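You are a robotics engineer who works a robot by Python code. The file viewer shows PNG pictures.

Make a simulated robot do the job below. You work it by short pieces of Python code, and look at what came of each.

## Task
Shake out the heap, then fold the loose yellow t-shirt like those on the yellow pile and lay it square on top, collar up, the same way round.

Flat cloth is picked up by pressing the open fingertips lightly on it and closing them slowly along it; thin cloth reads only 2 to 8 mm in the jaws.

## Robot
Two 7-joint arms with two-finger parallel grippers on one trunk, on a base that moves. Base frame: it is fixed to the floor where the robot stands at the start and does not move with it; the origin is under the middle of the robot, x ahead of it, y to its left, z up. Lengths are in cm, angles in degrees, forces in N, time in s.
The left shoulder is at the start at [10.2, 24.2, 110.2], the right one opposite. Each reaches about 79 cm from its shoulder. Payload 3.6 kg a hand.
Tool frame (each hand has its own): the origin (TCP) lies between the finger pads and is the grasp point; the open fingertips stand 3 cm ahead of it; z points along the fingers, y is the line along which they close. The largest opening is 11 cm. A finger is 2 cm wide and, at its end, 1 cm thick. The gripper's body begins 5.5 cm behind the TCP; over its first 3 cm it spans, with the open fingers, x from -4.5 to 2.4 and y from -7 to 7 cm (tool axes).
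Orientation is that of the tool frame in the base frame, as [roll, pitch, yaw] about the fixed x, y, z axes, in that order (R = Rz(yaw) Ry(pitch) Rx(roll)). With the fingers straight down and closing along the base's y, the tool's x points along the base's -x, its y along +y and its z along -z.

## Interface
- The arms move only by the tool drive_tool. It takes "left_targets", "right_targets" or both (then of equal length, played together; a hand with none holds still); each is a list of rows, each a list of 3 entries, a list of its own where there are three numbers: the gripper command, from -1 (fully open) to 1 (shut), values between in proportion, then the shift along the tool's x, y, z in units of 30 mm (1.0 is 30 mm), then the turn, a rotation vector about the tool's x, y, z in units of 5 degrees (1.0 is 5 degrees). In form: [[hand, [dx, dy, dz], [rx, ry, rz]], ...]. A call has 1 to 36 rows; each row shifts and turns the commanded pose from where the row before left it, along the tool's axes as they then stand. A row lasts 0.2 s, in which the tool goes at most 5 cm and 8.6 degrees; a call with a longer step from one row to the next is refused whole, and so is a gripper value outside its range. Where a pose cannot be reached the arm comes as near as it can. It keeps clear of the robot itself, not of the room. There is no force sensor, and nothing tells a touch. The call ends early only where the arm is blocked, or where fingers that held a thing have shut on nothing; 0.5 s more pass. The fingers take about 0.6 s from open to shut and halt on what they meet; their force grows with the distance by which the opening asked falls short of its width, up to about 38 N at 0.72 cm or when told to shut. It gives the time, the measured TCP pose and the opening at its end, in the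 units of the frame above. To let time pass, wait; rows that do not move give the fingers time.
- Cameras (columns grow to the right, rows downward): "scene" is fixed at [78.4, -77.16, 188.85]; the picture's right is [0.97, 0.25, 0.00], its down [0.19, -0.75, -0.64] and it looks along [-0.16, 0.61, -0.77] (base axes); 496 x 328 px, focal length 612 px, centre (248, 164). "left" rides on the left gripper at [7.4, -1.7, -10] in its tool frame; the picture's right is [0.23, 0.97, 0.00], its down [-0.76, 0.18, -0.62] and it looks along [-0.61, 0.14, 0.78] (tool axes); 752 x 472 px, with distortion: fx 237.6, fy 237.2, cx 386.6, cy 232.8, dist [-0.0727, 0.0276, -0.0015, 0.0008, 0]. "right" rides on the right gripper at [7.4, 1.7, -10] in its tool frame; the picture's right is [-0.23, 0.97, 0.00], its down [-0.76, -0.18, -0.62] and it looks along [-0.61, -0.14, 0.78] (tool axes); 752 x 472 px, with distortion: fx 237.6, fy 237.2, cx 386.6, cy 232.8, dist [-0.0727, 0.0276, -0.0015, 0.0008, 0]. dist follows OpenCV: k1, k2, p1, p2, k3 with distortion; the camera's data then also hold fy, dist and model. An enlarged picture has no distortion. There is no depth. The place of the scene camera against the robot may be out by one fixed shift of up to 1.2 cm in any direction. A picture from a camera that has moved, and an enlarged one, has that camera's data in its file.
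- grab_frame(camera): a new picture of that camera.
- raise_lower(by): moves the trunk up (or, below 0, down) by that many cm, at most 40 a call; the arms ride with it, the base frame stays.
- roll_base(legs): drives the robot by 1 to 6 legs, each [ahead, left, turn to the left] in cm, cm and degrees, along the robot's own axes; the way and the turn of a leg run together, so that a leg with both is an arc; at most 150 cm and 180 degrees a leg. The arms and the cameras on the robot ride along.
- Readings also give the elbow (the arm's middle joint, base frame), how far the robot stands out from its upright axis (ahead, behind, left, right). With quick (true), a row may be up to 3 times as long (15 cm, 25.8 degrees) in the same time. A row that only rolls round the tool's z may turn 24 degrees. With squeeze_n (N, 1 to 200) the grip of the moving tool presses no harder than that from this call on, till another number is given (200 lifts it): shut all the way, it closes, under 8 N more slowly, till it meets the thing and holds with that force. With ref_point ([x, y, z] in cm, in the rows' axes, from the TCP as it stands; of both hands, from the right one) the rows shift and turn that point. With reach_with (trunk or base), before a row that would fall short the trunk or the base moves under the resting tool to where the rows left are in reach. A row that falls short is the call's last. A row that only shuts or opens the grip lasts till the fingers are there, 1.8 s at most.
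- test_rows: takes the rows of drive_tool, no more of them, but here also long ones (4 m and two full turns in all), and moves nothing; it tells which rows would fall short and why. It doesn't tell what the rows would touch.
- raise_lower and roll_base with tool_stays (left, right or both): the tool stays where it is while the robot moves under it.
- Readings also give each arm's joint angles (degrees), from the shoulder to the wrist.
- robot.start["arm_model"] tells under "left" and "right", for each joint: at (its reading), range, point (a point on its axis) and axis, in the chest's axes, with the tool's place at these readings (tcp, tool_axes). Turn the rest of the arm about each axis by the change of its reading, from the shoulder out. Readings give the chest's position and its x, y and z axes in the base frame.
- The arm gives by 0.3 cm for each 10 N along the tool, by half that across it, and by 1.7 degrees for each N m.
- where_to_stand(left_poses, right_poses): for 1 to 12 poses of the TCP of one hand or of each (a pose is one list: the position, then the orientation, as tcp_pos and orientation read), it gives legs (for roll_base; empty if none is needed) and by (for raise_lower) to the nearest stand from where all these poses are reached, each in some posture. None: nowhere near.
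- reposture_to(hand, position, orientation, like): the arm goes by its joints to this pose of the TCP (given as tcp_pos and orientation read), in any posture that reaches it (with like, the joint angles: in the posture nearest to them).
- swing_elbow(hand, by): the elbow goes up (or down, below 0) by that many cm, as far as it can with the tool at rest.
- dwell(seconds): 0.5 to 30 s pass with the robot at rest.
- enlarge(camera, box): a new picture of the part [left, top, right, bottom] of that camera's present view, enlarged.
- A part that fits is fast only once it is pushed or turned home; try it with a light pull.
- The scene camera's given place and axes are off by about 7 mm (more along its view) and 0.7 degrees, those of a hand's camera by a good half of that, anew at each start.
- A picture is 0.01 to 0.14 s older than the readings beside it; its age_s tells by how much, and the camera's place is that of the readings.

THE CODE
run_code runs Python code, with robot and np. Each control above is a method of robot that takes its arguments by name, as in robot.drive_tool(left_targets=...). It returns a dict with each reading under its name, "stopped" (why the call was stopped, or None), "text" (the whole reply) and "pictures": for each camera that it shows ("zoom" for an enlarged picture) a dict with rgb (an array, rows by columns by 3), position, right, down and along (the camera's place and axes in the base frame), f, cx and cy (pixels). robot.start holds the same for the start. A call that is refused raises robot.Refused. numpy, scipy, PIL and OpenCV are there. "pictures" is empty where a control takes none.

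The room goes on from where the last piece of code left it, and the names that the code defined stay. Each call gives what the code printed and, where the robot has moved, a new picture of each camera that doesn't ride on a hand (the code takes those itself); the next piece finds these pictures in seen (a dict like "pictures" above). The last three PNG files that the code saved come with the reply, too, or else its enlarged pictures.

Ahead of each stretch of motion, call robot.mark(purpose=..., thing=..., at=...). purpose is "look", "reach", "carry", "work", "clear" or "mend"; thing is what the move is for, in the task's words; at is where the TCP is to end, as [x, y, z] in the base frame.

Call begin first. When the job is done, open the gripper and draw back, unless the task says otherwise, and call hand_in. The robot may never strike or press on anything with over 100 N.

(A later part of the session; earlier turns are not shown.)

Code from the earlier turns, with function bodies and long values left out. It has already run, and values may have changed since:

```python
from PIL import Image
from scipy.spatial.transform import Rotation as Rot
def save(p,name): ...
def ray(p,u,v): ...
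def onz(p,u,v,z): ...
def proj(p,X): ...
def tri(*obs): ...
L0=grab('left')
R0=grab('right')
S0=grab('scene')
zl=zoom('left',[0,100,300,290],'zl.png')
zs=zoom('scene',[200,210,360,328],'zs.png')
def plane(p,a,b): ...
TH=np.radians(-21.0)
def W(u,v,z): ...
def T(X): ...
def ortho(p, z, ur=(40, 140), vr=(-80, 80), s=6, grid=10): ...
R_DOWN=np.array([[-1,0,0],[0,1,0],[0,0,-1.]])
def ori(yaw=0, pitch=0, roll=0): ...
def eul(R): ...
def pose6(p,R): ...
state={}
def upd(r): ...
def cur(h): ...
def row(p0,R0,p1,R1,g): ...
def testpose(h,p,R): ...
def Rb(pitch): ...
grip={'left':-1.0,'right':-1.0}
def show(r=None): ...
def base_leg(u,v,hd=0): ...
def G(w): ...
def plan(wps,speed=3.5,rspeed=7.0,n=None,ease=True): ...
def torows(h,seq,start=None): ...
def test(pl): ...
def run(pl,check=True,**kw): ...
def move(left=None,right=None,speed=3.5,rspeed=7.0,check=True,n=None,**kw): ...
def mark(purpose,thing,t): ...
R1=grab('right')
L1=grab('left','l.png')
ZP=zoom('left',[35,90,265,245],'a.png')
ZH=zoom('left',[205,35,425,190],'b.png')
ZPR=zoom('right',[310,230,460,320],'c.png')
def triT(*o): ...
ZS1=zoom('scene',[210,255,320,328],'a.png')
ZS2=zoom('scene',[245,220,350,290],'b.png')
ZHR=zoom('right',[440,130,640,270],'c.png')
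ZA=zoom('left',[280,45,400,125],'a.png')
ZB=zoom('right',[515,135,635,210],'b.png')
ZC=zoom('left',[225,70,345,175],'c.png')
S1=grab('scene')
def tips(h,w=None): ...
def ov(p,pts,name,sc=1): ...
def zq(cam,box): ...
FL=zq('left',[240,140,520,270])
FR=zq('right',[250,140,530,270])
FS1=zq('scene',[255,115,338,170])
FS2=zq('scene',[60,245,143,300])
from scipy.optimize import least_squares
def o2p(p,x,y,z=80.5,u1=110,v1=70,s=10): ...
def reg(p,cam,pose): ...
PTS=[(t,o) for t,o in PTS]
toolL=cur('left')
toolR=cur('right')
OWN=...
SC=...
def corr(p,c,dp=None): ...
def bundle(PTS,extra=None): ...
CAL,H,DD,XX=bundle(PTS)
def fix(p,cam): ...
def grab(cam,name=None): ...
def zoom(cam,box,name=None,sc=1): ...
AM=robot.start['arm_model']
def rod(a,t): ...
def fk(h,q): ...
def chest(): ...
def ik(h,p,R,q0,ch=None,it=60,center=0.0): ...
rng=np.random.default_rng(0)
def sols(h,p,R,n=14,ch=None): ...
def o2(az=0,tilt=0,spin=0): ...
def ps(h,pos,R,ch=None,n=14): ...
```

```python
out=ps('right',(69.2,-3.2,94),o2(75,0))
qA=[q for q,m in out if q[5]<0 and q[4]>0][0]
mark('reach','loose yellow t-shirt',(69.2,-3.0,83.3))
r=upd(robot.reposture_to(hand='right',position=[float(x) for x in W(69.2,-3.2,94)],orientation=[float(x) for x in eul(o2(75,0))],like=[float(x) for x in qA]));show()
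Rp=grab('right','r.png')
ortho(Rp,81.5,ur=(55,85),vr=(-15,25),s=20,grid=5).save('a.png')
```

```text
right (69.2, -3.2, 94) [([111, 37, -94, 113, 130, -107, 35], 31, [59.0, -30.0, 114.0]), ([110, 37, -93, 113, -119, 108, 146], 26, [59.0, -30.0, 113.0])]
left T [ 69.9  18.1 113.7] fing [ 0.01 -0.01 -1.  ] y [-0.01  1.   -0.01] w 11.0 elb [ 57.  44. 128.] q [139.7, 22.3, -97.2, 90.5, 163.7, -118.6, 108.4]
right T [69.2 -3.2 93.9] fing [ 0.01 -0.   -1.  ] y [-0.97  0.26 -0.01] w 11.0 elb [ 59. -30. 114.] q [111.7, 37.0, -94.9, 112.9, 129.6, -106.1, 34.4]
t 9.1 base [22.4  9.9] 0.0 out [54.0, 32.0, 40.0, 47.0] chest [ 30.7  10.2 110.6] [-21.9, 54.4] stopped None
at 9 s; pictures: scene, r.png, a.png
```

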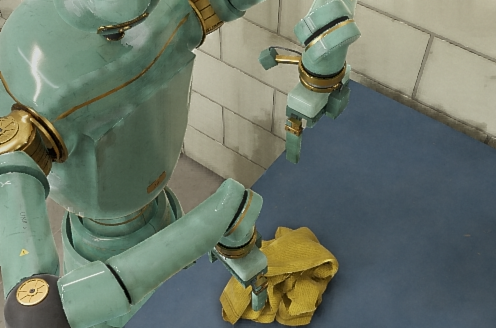

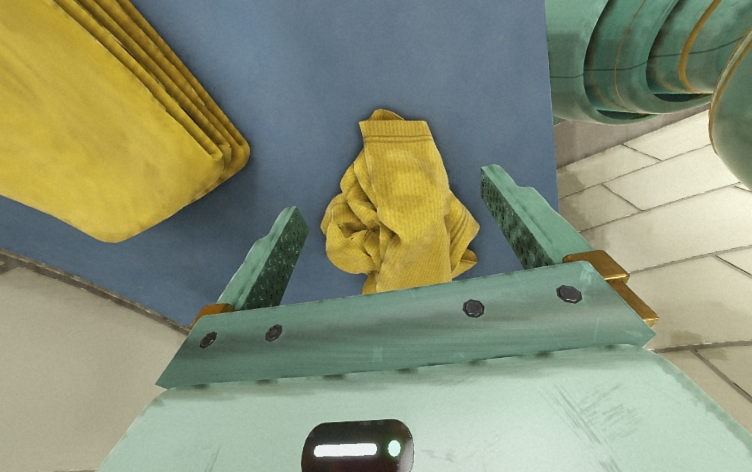

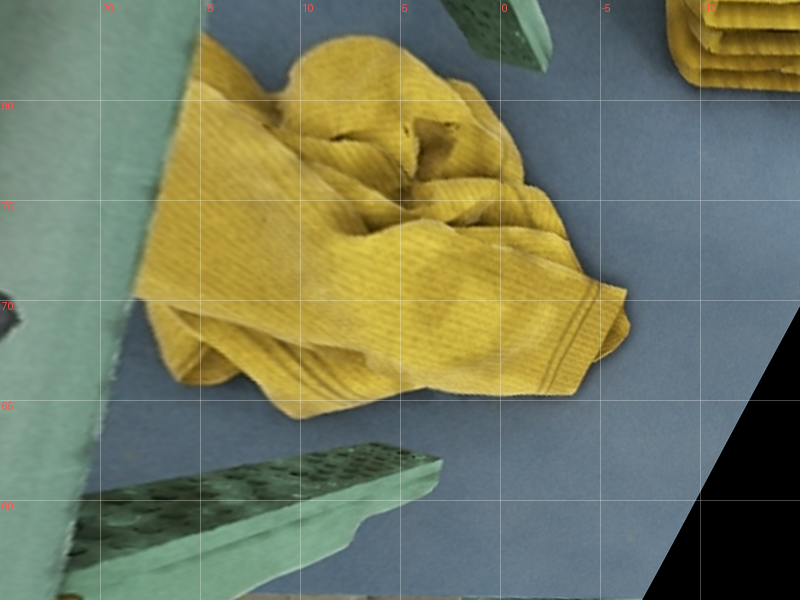

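```python
mark('reach','loose yellow t-shirt',(68.2,-3.1,83.3))
move(right=[((68.2,-3.1,88),o2(68,0),G(8.5)),((68.2,-3.1,83.3),None,None)],speed=2.5);show()
def close(hands,n=6,to=1.0,**kw):
    rows={}
    for h in hands:
        g0=grip[h];rows[h+'_targets']=[[float(g0+(to-g0)*min(1,(i+1)/n)),[0,0,0],[0,0,0]] for i in range(n+1)];grip[h]=to
    return upd(robot.drive_tool(**rows,**kw))
close(['right']);show()
grab('right','r.png')
```

```text
left T [ 69.9  18.1 113.7] fing [ 0.01 -0.01 -1.  ] y [-0.01  1.   -0.01] w 11.0 elb [ 57.  44. 128.] q [139.8, 22.3, -97.2, 90.5, 163.7, -118.6, 108.4]
right T [68.2 -3.1 83.3] fing [-0. -0. -1.] y [-0.93  0.37  0.  ] w 8.5 elb [ 59. -30. 108.] q [98.5, 36.8, -99.3, 113.3, 111.1, -96.5, 39.0]
t 11.0 base [22.4  9.9] 0.0 out [53.0, 32.0, 40.0, 47.0] chest [ 30.7  10.2 110.6] [-21.9, 54.4] stopped None
left T [ 69.9  18.1 113.7] fing [ 0.01 -0.01 -1.  ] y [-0.01  1.   -0.01] w 11.0 elb [ 57.  44. 128.] q [139.8, 22.3, -97.2, 90.5, 163.7, -118.6, 108.4]
right T [68.2 -3.1 83.4] fing [-0.01  0.   -1.  ] y [-0.93  0.37  0.01] w 0.47 elb [ 59. -30. 108.] q [98.6, 36.6, -99.2, 112.9, 111.6, -96.6, 38.8]
t 19.8 base [22.4  9.9] 0.0 out [53.0, 32.0, 40.0, 47.0] chest [ 30.7  10.2 110.6] [-21.9, 54.4] stopped None
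at 20 s; pictures: scene, r.png
```

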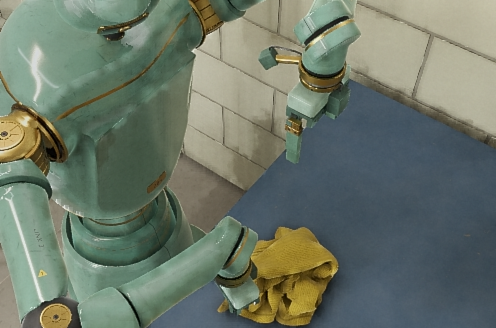

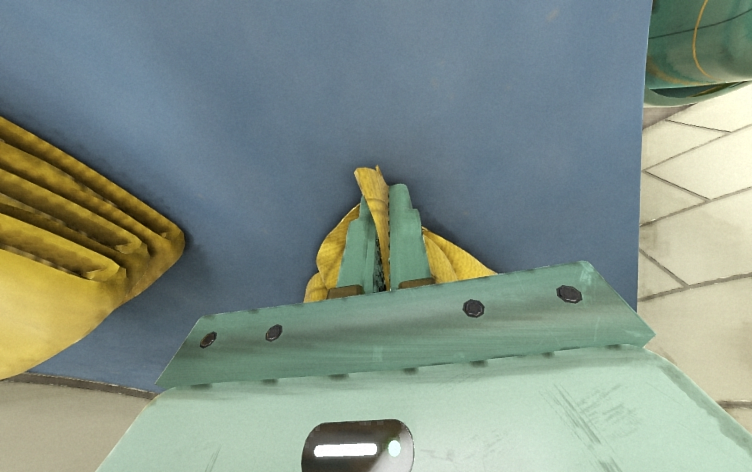

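```python
ps('left',(70,32,102),o2(-55,50))
ps('right',(72,8,140),o2(65,75))
pl=plan({'right':[((69,0,100),o2(68,15)),((71,5,122),o2(66,50)),((72,8,140),o2(65,78))],
         'left':[((70,27,111),o2(-20,15)),((70,32,106),o2(-42,38)),((70,33,103),o2(-55,50))]},speed=4)
print(test(pl),len(pl['left']))
```

```text
left (70, 32, 102) [([70, 74, -44, 129, -103, 66, 158], 14, [42.0, 64.0, 106.0]), ([157, -23, 142, 129, 65, 101, 6], 0, [52.0, 24.0, 133.0]), ([-3, 143, -1, 129, -132, -21, -108], 4, [42.0, 53.0, 133.0]), ([82, 77, -58, 129, 113, -61, 12], 15, [42.0, 64.0, 108.0]), ([-4, 130, 7, 129, -14, 16, 112], 15, [41.0, 58.0, 129.0])]
right (72, 8, 140) [([110, -21, 14, 88, 153, 157, 106], 2, [62.0, -3.0, 117.0]), ([153, 36, -93, 88, -55, 47, 163], 9, [50.0, -30.0, 131.0]), ([117, 19, -34, 88, 116, -91, 39], 42, [61.0, -23.0, 120.0]), ([115, 15, -28, 88, -126, 97, 162], 10, [62.0, -21.0, 119.0])]
every row is in reach 17
at 20 s; pictures: scene
```

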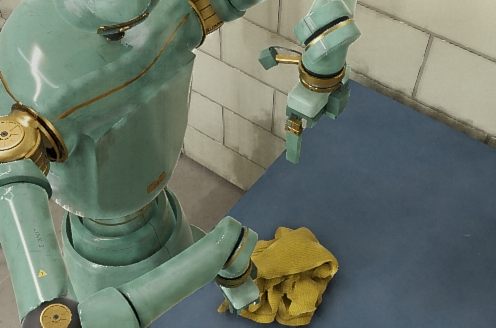

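```python
S0c=fix(S0,'scene');R0c=fix(R0,'right');L0c=fix(L0,'left')
print([T(onz(S0c,*q,0)).round(1) for q in[(77,91),(247,191)]],[T(onz(R0c,*q,0)).round(1) for q in[(615,0),(522,183)]],[T(onz(L0c,*q,0)).round(1) for q in[(565,0),(403,196)]])
print('table',[T(onz(S0c,*q,80)).round(1) for q in[(351,79.7),(495,149),(124,327)]])
for pos,o in[((78,30,106),(-35,40)),((80,28,106),(-50,40)),((75,30,108),(-30,20))]:
    ps('left',pos,o2(*o))
```

```text
[array([-70.7,  67.9,   0. ]), array([20.4, 68.4,  0. ])] [array([ 8.5, 66. ,  0. ]), array([78.4, 68.1,  0. ])] [array([-17.5,  67.7,   0. ]), array([86.4, 67.4,  0. ])]
table [array([55.2, 64.9, 80. ]), array([93.7, 64.6, 80. ]), array([ 54.7, -18.1,  80. ])]
left (78, 30, 106) [([81, 47, -40, 115, -142, 109, 166], 6, [54.0, 56.0, 104.0]), ([129, 58, -102, 115, -108, 66, -172], 0, [50.0, 59.0, 118.0]), ([95, 55, -60, 115, 107, -92, 51], 29, [52.0, 58.0, 109.0])]
left (80, 28, 106) [([94, 50, -58, 105, 115, -90, 30], 39, [54.0, 57.0, 108.0]), ([90, 48, -52, 105, -123, 95, 155], 17, [55.0, 56.0, 107.0])]
left (75, 30, 108) [([119, 49, -81, 108, 131, -109, 65], 33, [54.0, 56.0, 117.0]), ([109, 47, -68, 108, -129, 120, 170], 2, [55.0, 55.0, 114.0])]
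at 20 s; pictures: none, as the robot has not moved
```

```python
ps('left',(81,24,106),o2(-60,45))
pl=plan({'right':[((69,0,100),o2(68,15)),((71,2,122),o2(66,50)),((72,3,143),o2(65,80))],
         'left':[((75,22,112),o2(-20,15)),((79,24,108),o2(-45,33)),((81,24,106),o2(-60,45))]},speed=4)
mark('work','shake out the loose yellow t-shirt',(72,3,143))
run(pl);show()
Lp=grab('left','l.png')
```

```text
left (81, 24, 106) [([99, 47, -67, 101, 118, -77, 14], 43, [56.0, 55.0, 110.0]), ([119, 49, -94, 101, -87, 60, 153], 19, [54.0, 56.0, 116.0])]
left T [ 80.9  24.  106.1] fing [ 0.35 -0.61 -0.71] y [0.87 0.5  0.  ] w 11.0 elb [ 56.  55. 107.] q [92.5, 44.6, -57.6, 100.8, 116.3, -84.3, 17.5]
right T [ 71.8   2.9 143. ] fing [ 0.41  0.89 -0.17] y [-0.91  0.42 -0.  ] w 0.47 elb [ 57. -30. 123.] q [127.9, 34.7, -51.0, 86.7, 128.9, -71.9, 25.7]
t 24.7 base [22.4  9.9] 0.0 out [66.0, 32.0, 52.0, 48.0] chest [ 30.7  10.2 110.6] [-21.9, 54.4] stopped None
at 25 s; pictures: scene, l.png
```

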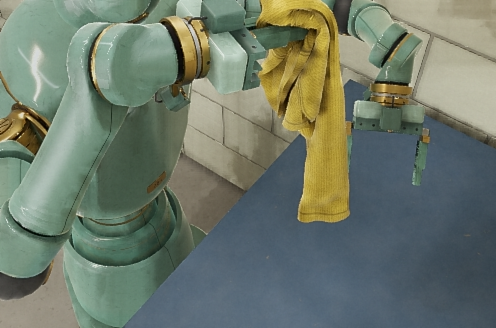

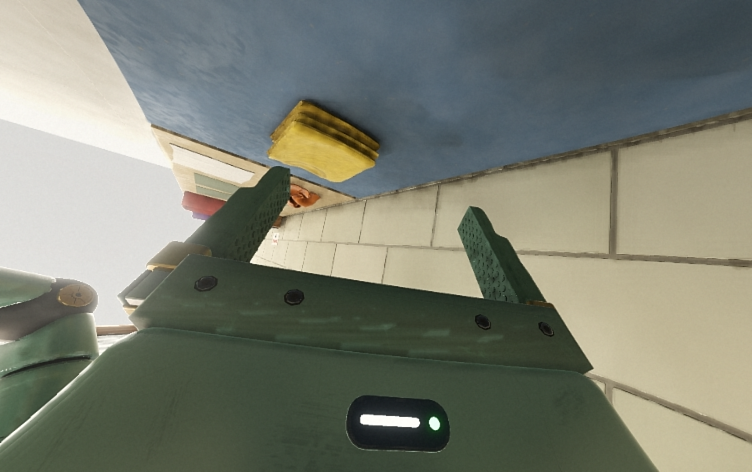

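```python
A=zoom('scene',[200,0,400,135],'a.png',2.4)
B=zoom('scene',[230,110,400,230],'b.png',2)
Rp=grab('right','r.png')
```

```text
at 25 s; pictures: a.png, b.png, r.png
```

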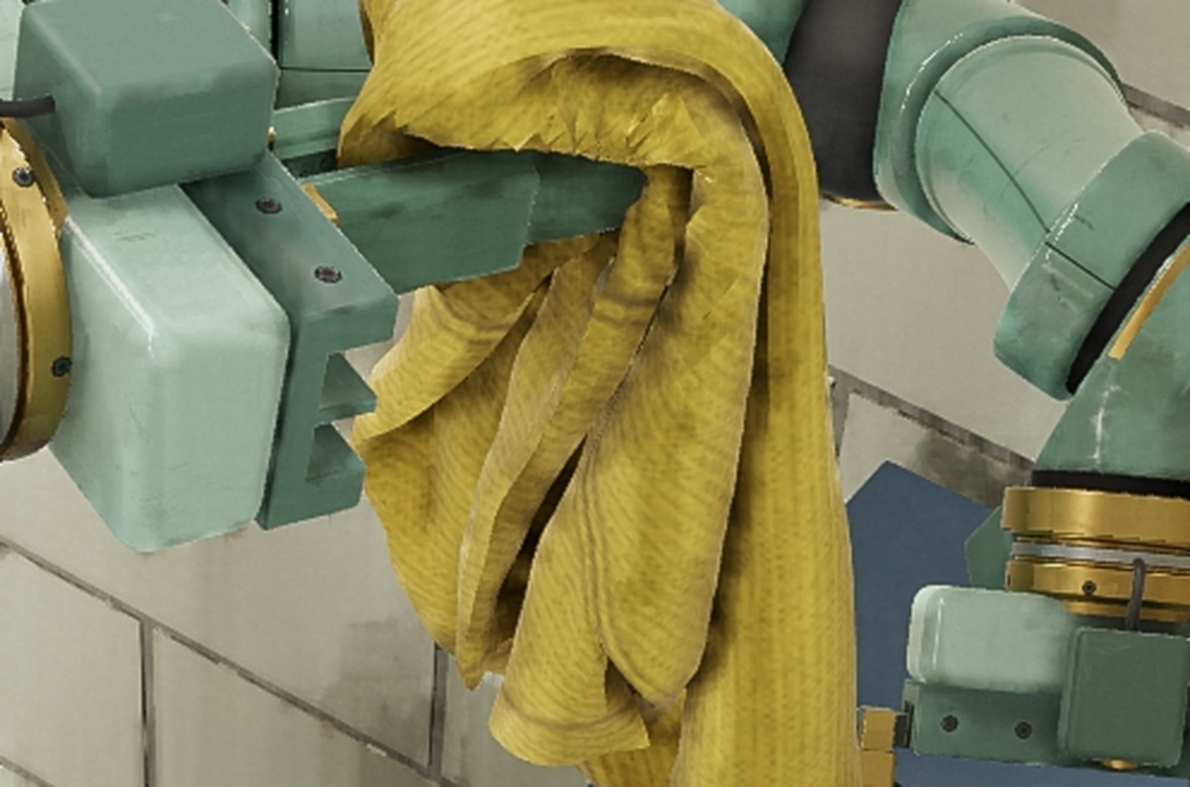

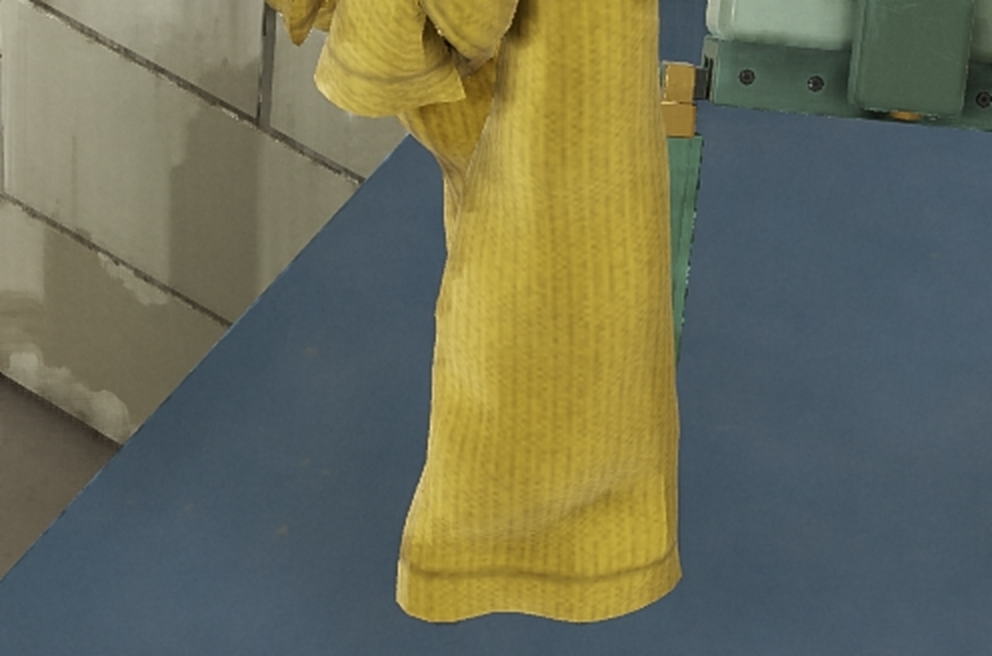

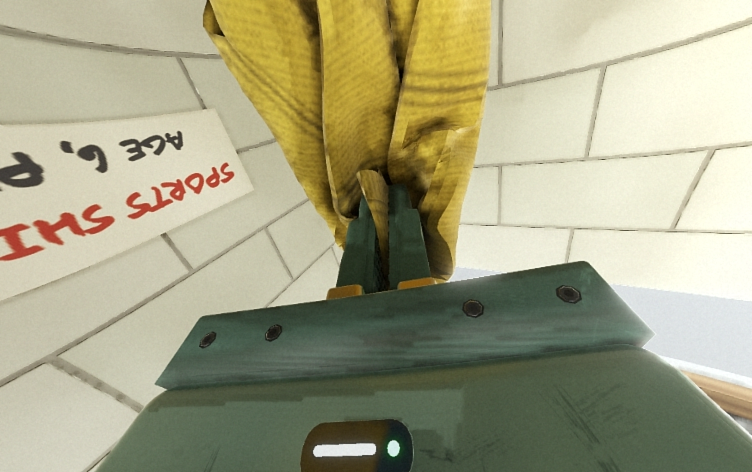

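```python
mark('work','shake out the loose yellow t-shirt',(70,3,134))
pl=plan({'right':[((70,3,134),o2(65,25))]},speed=4)
seq=pl['right']
def shake_seq(p,Rup,Rdn,g,amp,n,du=0):
    s=[]
    for i in range(n):
        s+=[(W(p[0]+du,p[1],p[2]-amp),Rdn,g),(W(*p),Rup,g)]
    return s+[(W(*p),Rup,g)]
seq+=shake_seq((70,3,134),o2(65,25),o2(65,8),1.0,13,4)
pl={'right':seq};print(test(pl))
run(pl,quick=True);show()
robot.dwell(seconds=1.0)
Rp=grab('right','r.png');Lp=grab('left','l.png')
```

```text
right hand would fall short: row 9, 10, 11, 12, 13, 14, 15, 16, 17, 18, 19 (row 9: joint 5 at its end (1 is at the shoulder); short by 0.4 cm and 3.0 degrees; another posture of the arm reaches the last pose; with reach_with the robot looks for a place from which the rows are in reach)
NOT RUN: right hand would fall short: row 9, 10, 11, 12, 13, 14, 15, 16, 17, 18, 19 (row 9: joint 5 at its end (1 is at the shoulder); short by 0.4 cm and 3.0 degrees; another posture of the arm reaches the last pose; with reach_with the robot looks for a place from which the rows are in reach)
left T [ 80.9  24.  106.1] fing [ 0.35 -0.61 -0.71] y [0.87 0.5  0.  ] w 11.0 elb [ 56.  55. 107.] q [92.5, 44.6, -57.6, 100.8, 116.3, -84.3, 17.5]
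right T [ 71.8   2.9 143. ] fing [ 0.41  0.89 -0.17] y [-0.91  0.42 -0.  ] w 0.47 elb [ 57. -30. 123.] q [127.9, 34.7, -51.0, 86.7, 128.9, -71.9, 25.7]
t 24.7 base [22.4  9.9] 0.0 out [66.0, 32.0, 52.0, 48.0] chest [ 30.7  10.2 110.6] [-21.9, 54.4] stopped None
at 26 s; pictures: scene, r.png, l.png
```

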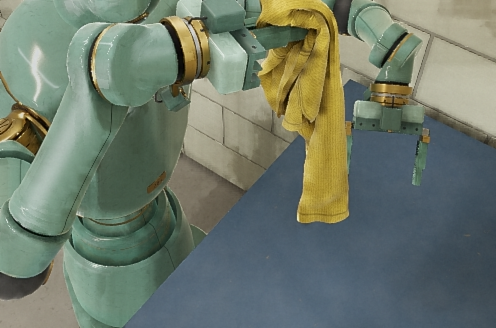

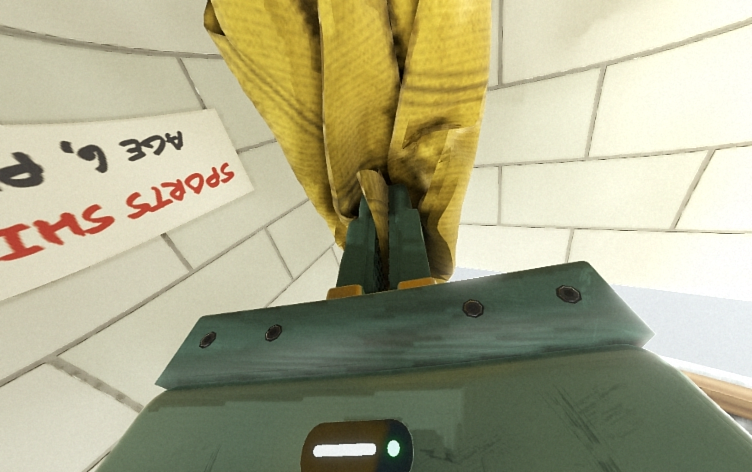

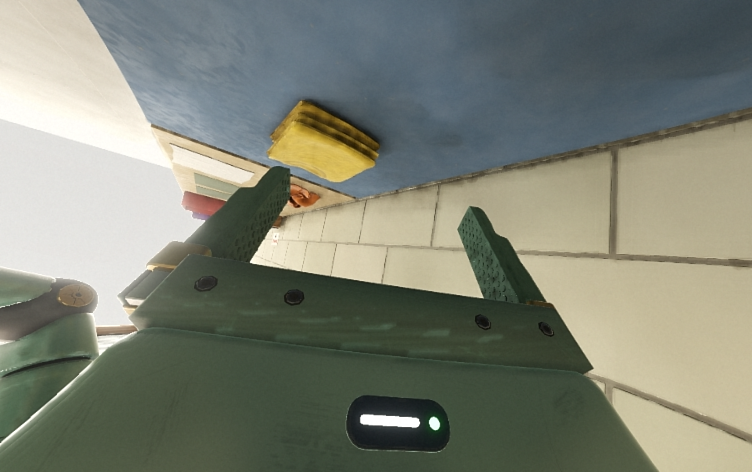

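```python
mark('work','shake out the loose yellow t-shirt',(70,3,140))
r=upd(robot.raise_lower(by=24,tool_stays='right'));show();print(state['chest axes'])
pl=plan({'right':[((70,3,140),o2(65,25))]},speed=4)
pl['right']+=shake_seq((70,3,140),o2(65,25),o2(65,8),1.0,13,4)
print(test(pl))
Lp=grab('left','l.png')
```

```text
left T [ 81.  24. 130.] fing [ 0.35 -0.61 -0.71] y [ 0.87  0.5  -0.  ] w 11.0 elb [ 52.  50. 131.] q [82.6, 35.2, -56.1, 81.5, 116.6, -87.4, 7.3]
right T [ 71.7   2.9 142.8] fing [ 0.42  0.89 -0.17] y [-0.91  0.42  0.  ] w 0.47 elb [ 49. -35. 133.] q [84.0, 47.1, -56.4, 109.4, 110.3, -43.9, 6.8]
t 30.3 base [22.4  9.9] 0.0 out [66.0, 32.0, 48.0, 53.0] chest [ 24.   10.1 134.5] [-45.9, 30.4] stopped None
[[0.9344, -0.3536, -0.0436], [0.3539, 0.9353, 0.0001], [0.0408, -0.0155, 0.999]]
every row is in reach
at 31 s; pictures: scene, l.png
```

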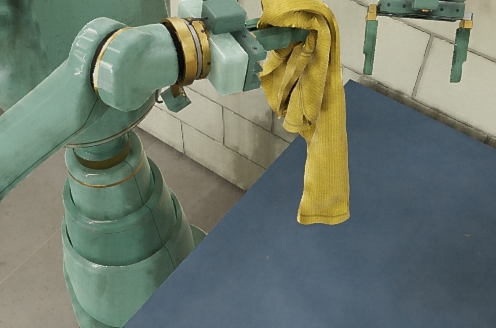

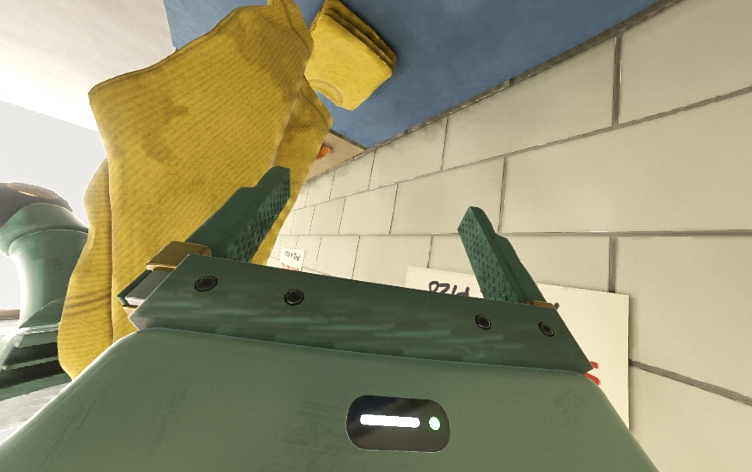

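```python
run(pl,quick=True);show()
upd(robot.dwell(seconds=0.8))
Rp=grab('right','r.png');Lp=grab('left','l.png')
```

```text
left T [ 81.1  24.1 130. ] fing [ 0.35 -0.61 -0.71] y [ 0.87  0.5  -0.  ] w 11.0 elb [ 52.  50. 131.] q [82.7, 35.2, -56.2, 81.6, 116.5, -87.4, 7.4]
right T [ 70.2   3.2 140.1] fing [ 0.18  0.38 -0.91] y [-0.91  0.42 -0.  ] w 0.47 elb [ 52. -27. 146.] q [115.6, 29.4, -80.4, 87.0, 143.5, -104.1, 31.0]
t 35.3 base [22.4  9.9] 0.0 out [66.0, 32.0, 48.0, 44.0] chest [ 24.2  10.2 134.5] [-45.9, 30.4] stopped None
at 37 s; pictures: scene, r.png, l.png
```

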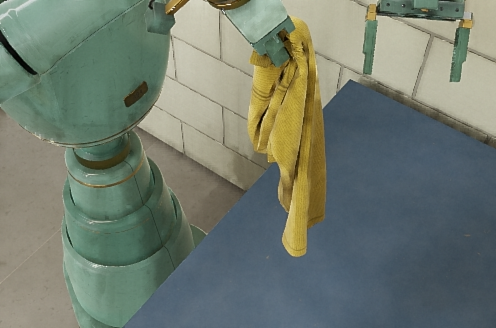

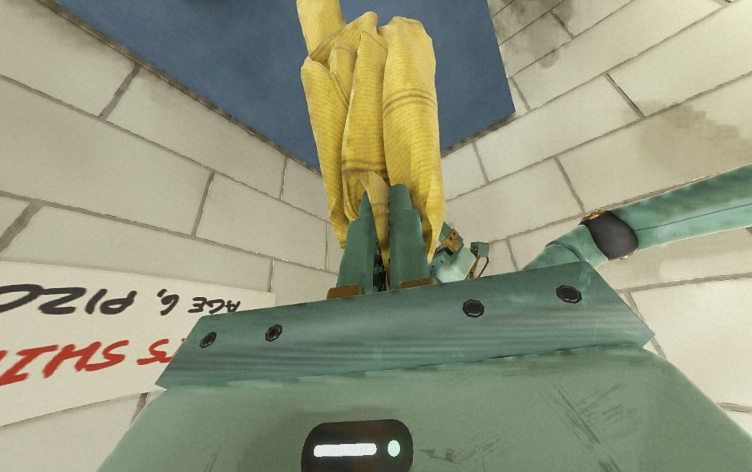

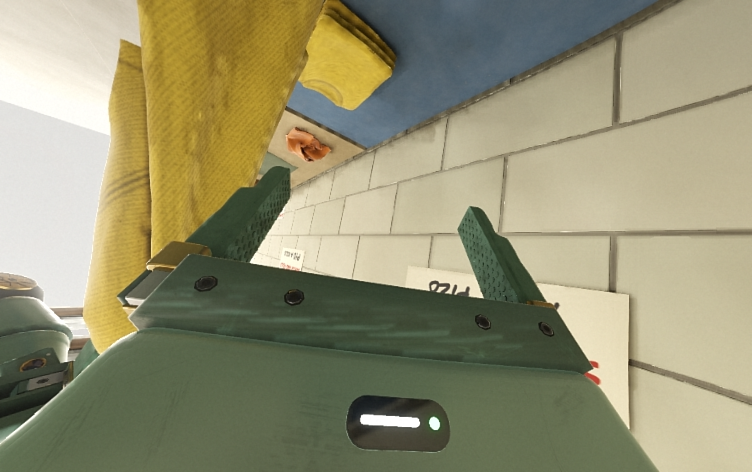

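```python
A=zoom('scene',[215,5,365,135]);B=zoom('scene',[215,130,365,262])
def side(ps_,name,sc=1.5,crop=None):
    ims=[Image.fromarray(p['rgb']) for p in ps_]
    ims=[im.resize((int(im.width*sc),int(im.height*sc)),Image.LANCZOS) for im in ims]
    c=Image.new('RGB',(max(i.width for i in ims),sum(i.height for i in ims)));y=0
    for im in ims:c.paste(im,(0,y));y+=im.height
    c.save(name)
side([A,B],'a.png',2)
C=zoom('right',[250,0,500,260],'b.png',2)
D=zoom('left',[40,0,360,380],'c.png',2)
```

```text
at 37 s; pictures: a.png, b.png, c.png
```

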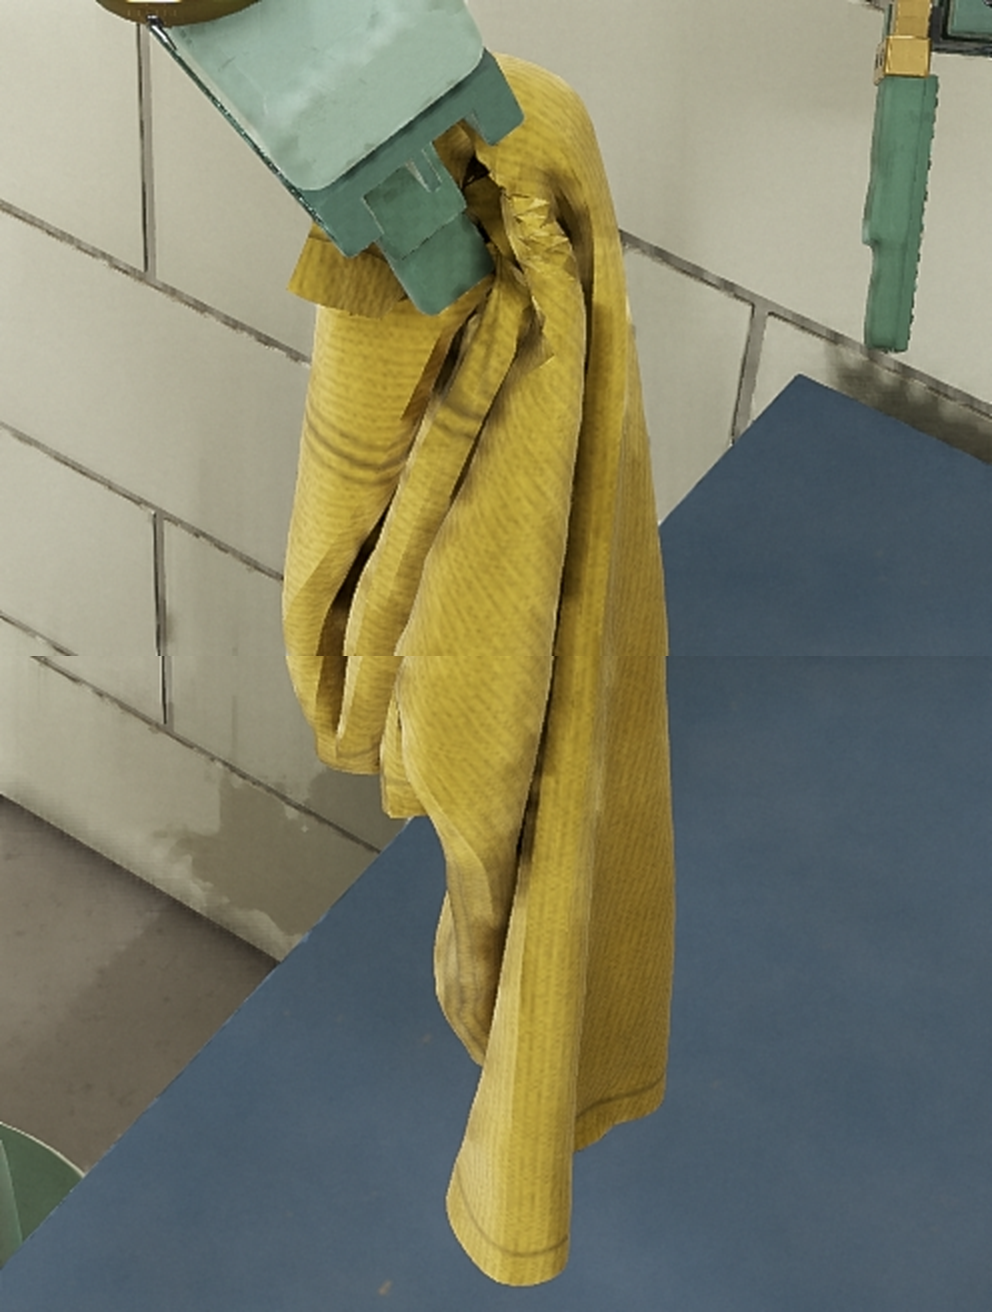

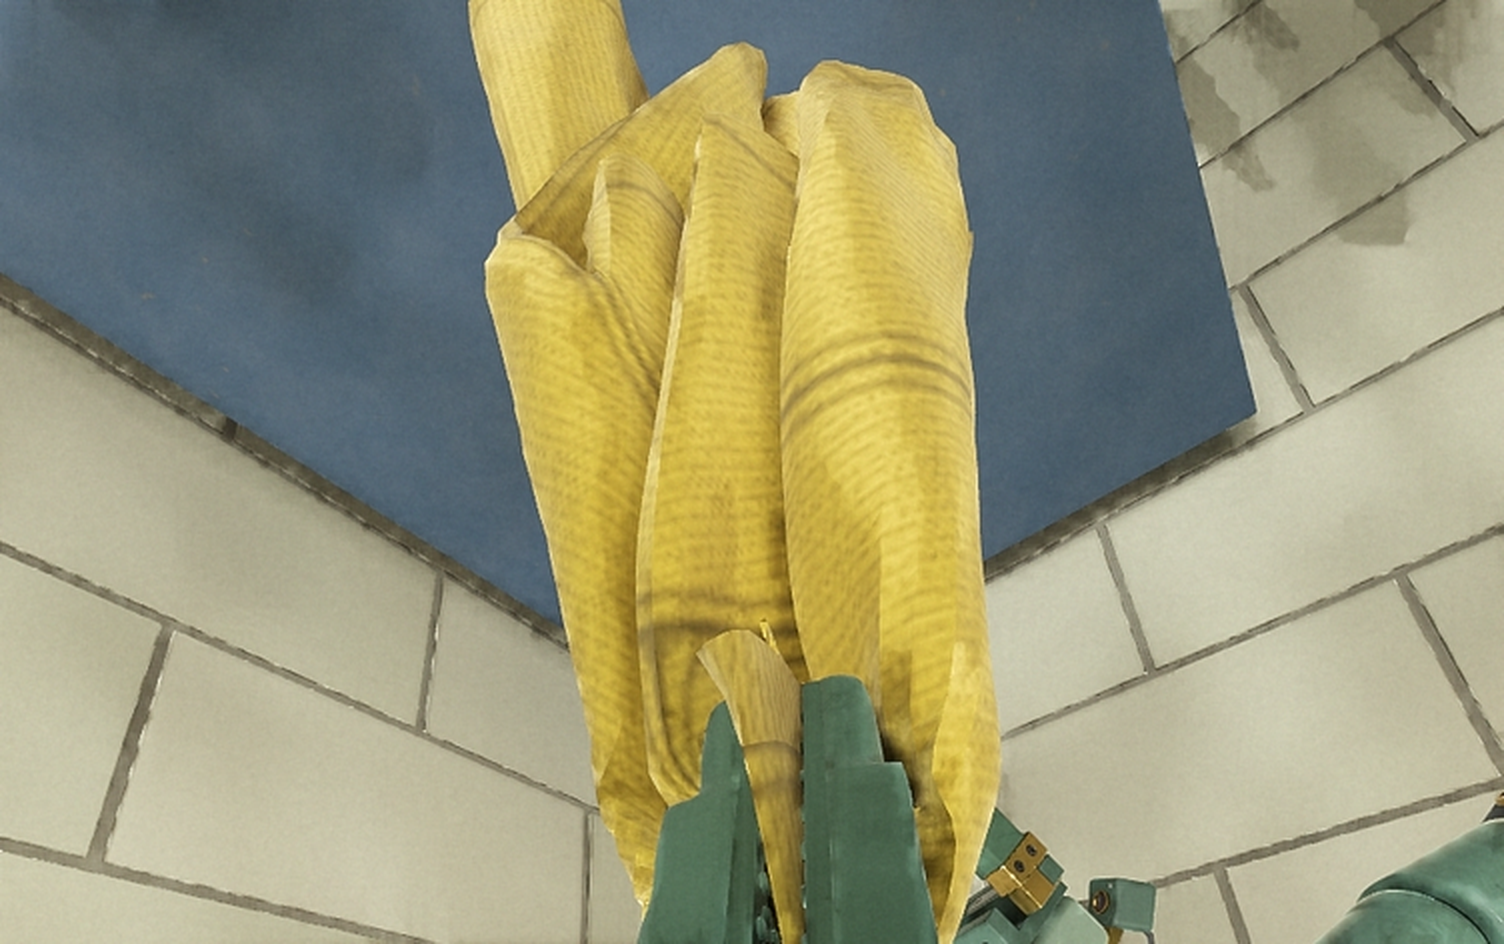

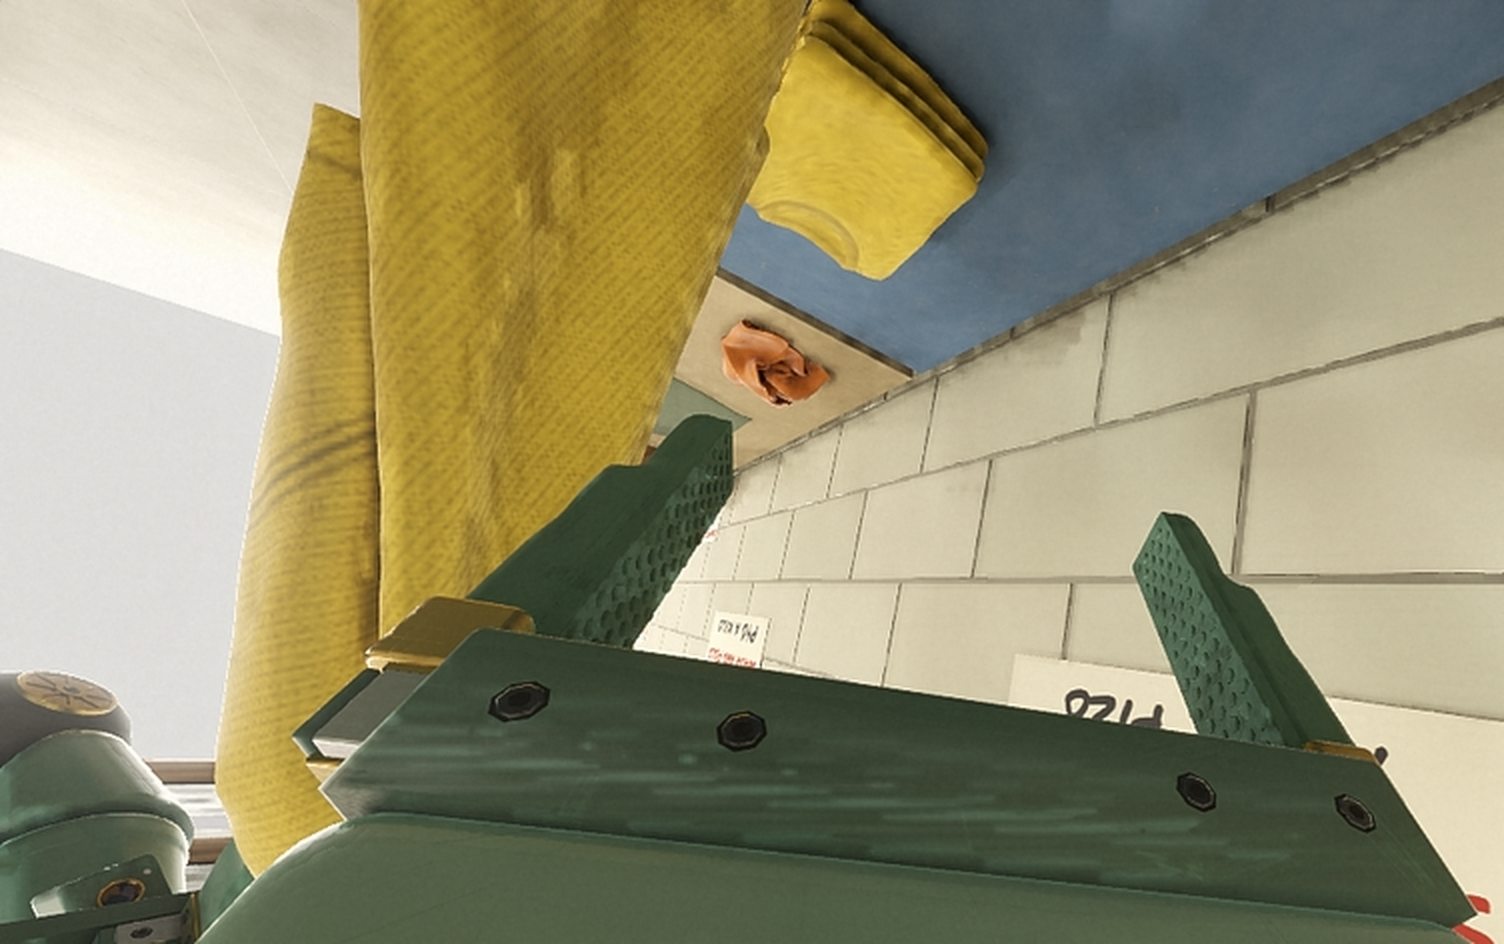

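```python
def sa(x,y): return (A,x/2,y/2) if y<656 else (B,x/2,(y-656)/2)
print('S1 cuff',triT(sa(318,760),(C,825/2,62/2),(D,315/2,103/2)))
print('S1 cuff b',triT(sa(318,760),(C,825/2,62/2)),triT(sa(318,760),(D,315/2,103/2)),triT((C,825/2,62/2),(D,315/2,103/2)),triT((C,915/2,85/2),(D,315/2,103/2)))
print('S1 seam',triT(sa(310,425),(C,900/2,355/2)),triT(sa(385,468),(C,785/2,405/2)),triT((C,970/2,392/2),(D,260/2,490/2)))
print('S2 cuff',triT(sa(340,765),(C,703/2,115/2)),triT(sa(385,815),(C,603/2,160/2)))
print('S2 seam',triT(sa(440,425),(C,650/2,632/2)))
print('left piece',triT(sa(400,700),(C,500/2,240/2)),triT(sa(478,1060),(C,745/2,45/2)))
```

```text
S1 cuff (array([ 66.46,   5.21, 116.99]), [0.5, 1.17, 1.41])
S1 cuff b (array([ 67.39,   4.33, 118.29]), [0.29, 0.29]) (array([ 65.91,   5.86, 116.9 ]), [0.8, 0.8]) (array([ 66.2 ,   4.89, 116.94]), [1.25, 1.25]) (array([ 65.51,   6.34, 117.51]), [0.18, 0.18])
S1 seam (array([ 67.13,   4.21, 130.8 ]), [0.3, 0.3]) (array([ 69.57,   3.92, 130.67]), [0.52, 0.52]) (array([ 66.58,   5.76, 130.3 ]), [0.16, 0.16])
S2 cuff (array([ 69.73,   2.  , 121.93]), [0.31, 0.31]) (array([ 72.01,   0.98, 122.4 ]), [0.28, 0.28])
S2 seam (array([ 72.32,   2.52, 135.35]), [0.11, 0.11])
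left piece (array([ 72.69,  -0.56, 128.56]), [0.91, 0.91]) (array([ 71.7 ,   7.95, 101.88]), [0.38, 0.38])
at 37 s; pictures: none, as the robot has not moved
```

```python
A2=zoom('scene',[240,45,323,100]);B2=zoom('scene',[240,100,323,155]);B3=zoom('scene',[240,155,323,210])
side([A2,B2,B3],'a.png',1.5)
C2=zoom('right',[290,0,450,110],'b.png',1.8)
C3=zoom('right',[290,100,450,215],'c.png',1.8)
```

```text
at 37 s; pictures: a.png, b.png, c.png
```

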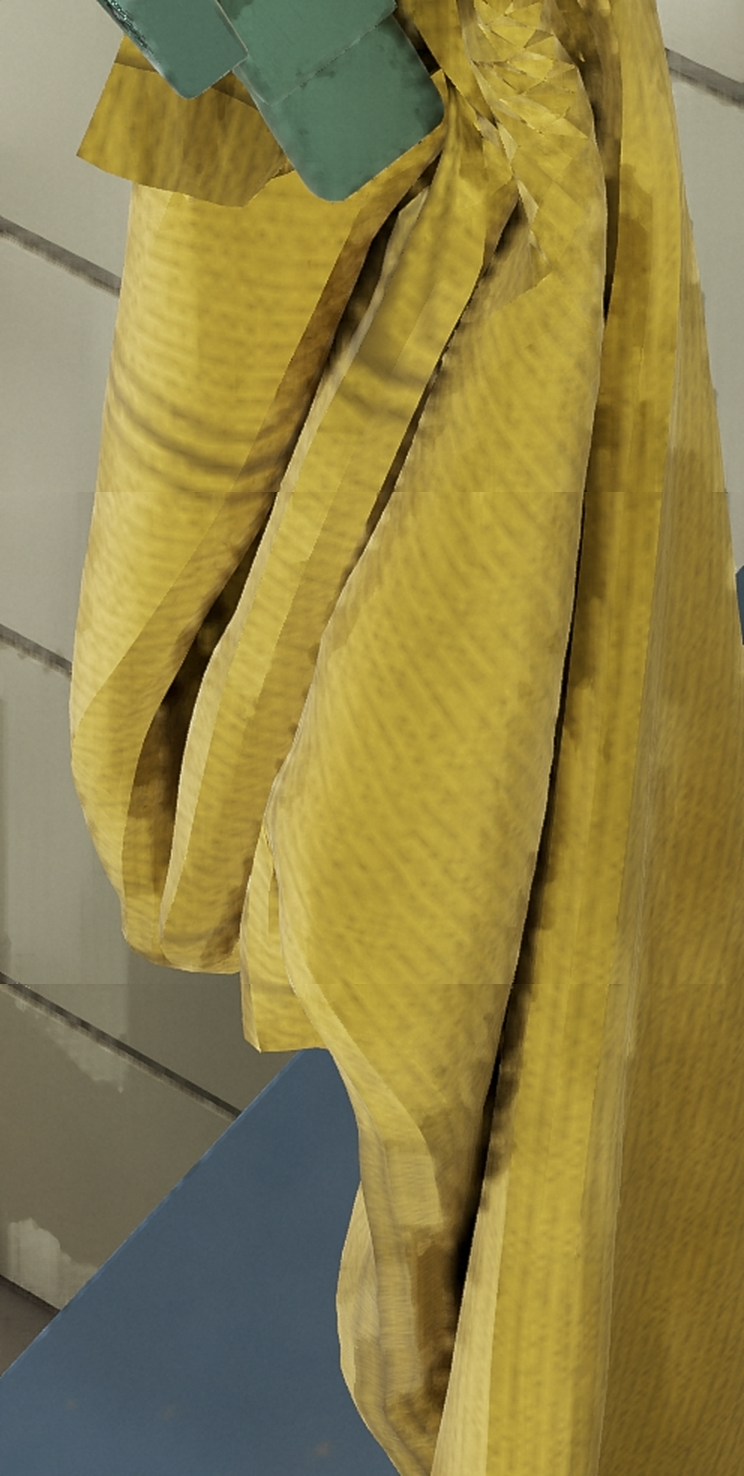

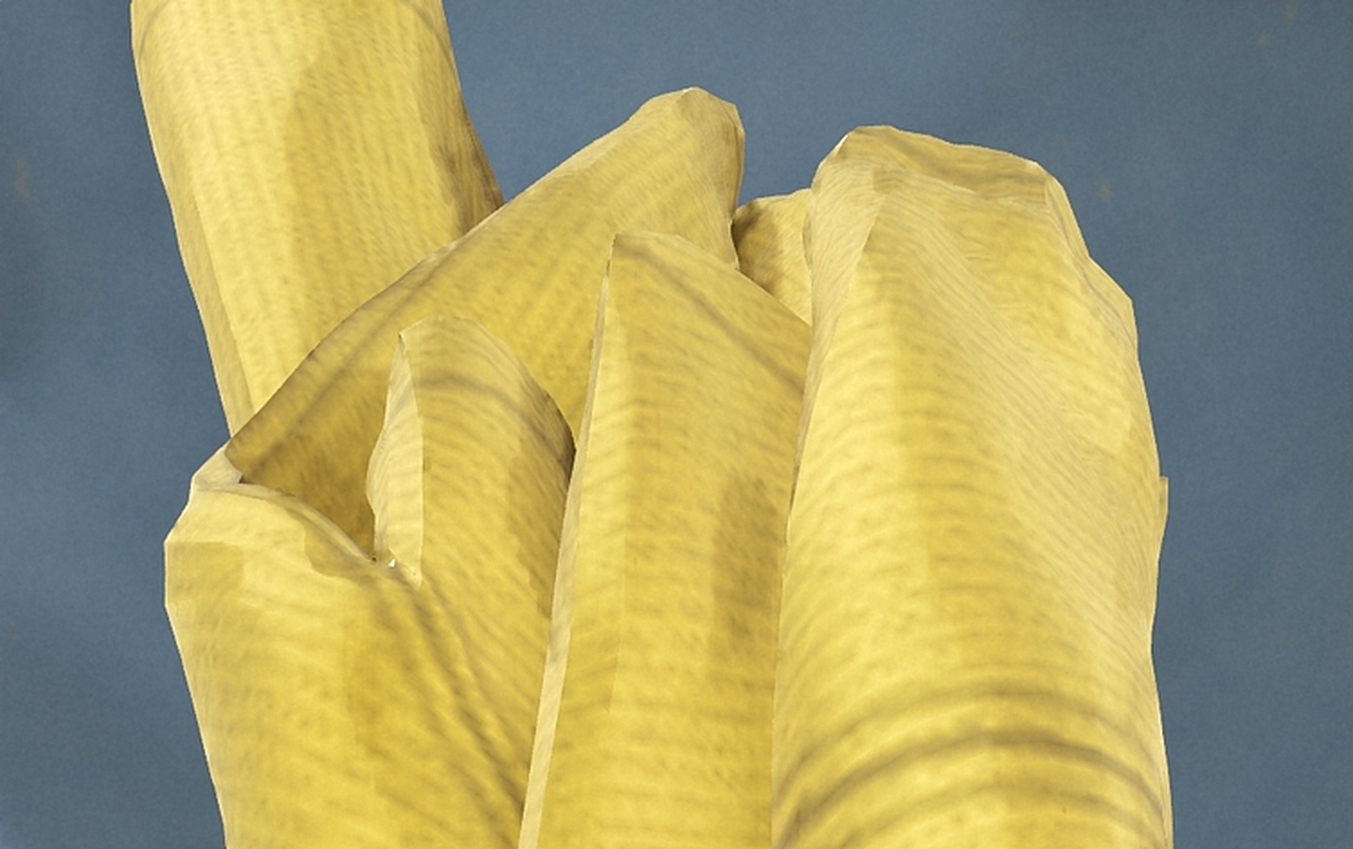

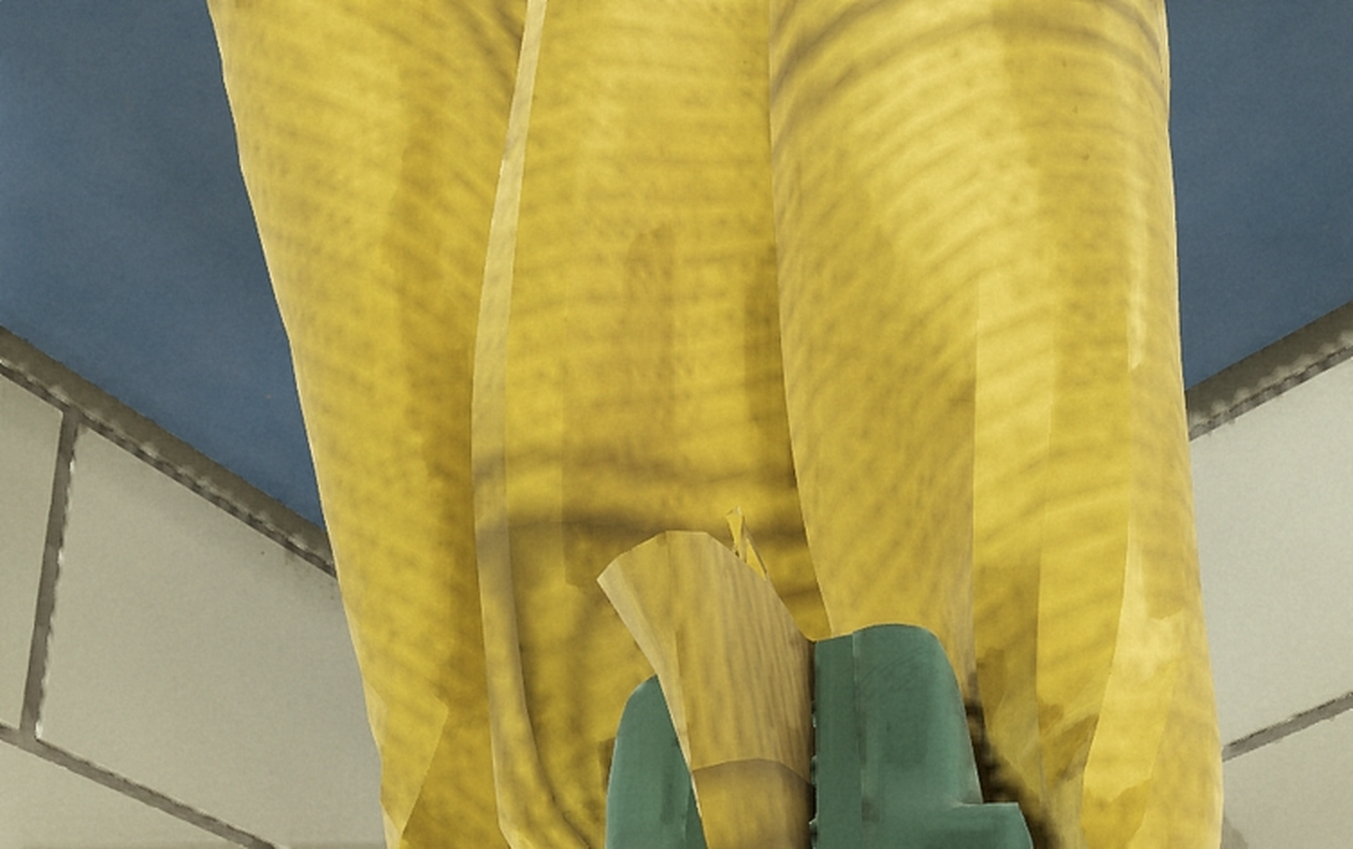

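```python
ps('left',(73,19,123),o2(-85,75))
pl=plan({'right':[((73,-2,141),o2(-5,28))],'left':[((73,19,123),o2(-85,75))]},speed=3,rspeed=6)
print(test(pl))
mark('reach','sleeve of the loose yellow t-shirt',(74,4,122))
run(pl);show()
Lp=grab('left','l.png');Rp=grab('right','r.png')
```

```text
left (73, 19, 123) [([44, 23, -21, 91, 125, -90, -24], 39, [47.0, 46.0, 115.0]), ([111, 39, -131, 91, -142, -48, -103], 16, [50.0, 53.0, 141.0]), ([84, 47, -89, 91, -36, 48, 87], 53, [49.0, 55.0, 131.0])]
every row is in reach
left T [ 73.1  19.  123. ] fing [ 0.08 -0.96 -0.26] y [ 1.    0.09 -0.  ] w 11.0 elb [ 47.  51. 119.] q [51.4, 34.3, -38.1, 91.1, 133.2, -73.4, -34.0]
right T [ 73.  -2. 141.] fing [ 0.47 -0.04 -0.88] y [ 0.09  1.   -0.  ] w 0.45 elb [ 48. -25. 154.] q [134.3, 26.2, -104.7, 90.6, 132.5, -100.9, 98.0]
t 41.0 base [22.4  9.9] 0.0 out [58.0, 32.0, 48.0, 42.0] chest [ 24.   10.1 134.6] [-45.9, 30.4] stopped None
at 41 s; pictures: scene, l.png, r.png
```

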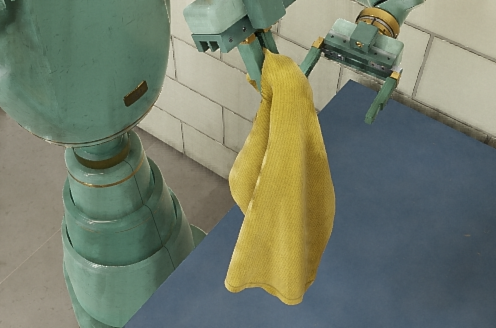

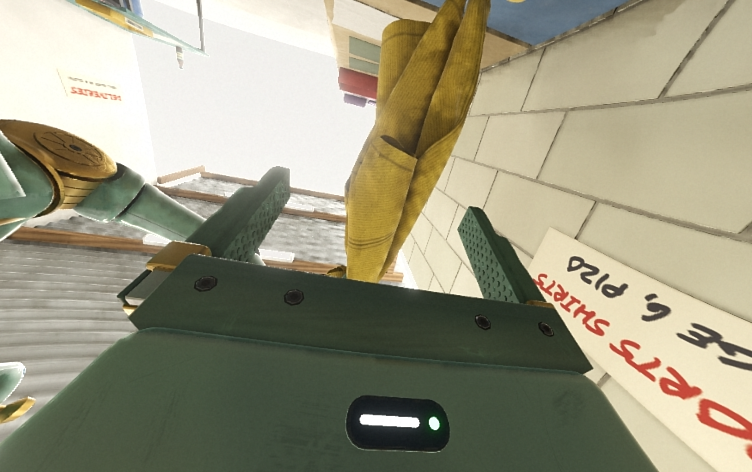

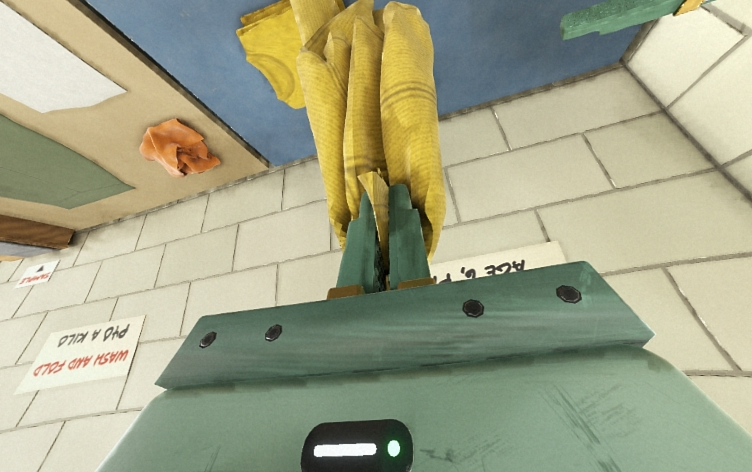

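```python
D=zoom('left',[300,120,480,290]);D2=zoom('left',[330,0,510,170])
a=Image.fromarray(D['rgb']).rotate(180);b=Image.fromarray(D2['rgb']).rotate(180)
c=Image.new('RGB',(752,944));c.paste(a,(0,0));c.paste(b,(0,472));c.resize((1128,1416),Image.LANCZOS).save('a.png')
C=zoom('right',[290,0,470,150],'b.png',1.6)
A=zoom('scene',[200,40,360,310],'c.png',2.4)
```

```text
at 42 s; pictures: a.png, b.png, c.png
```

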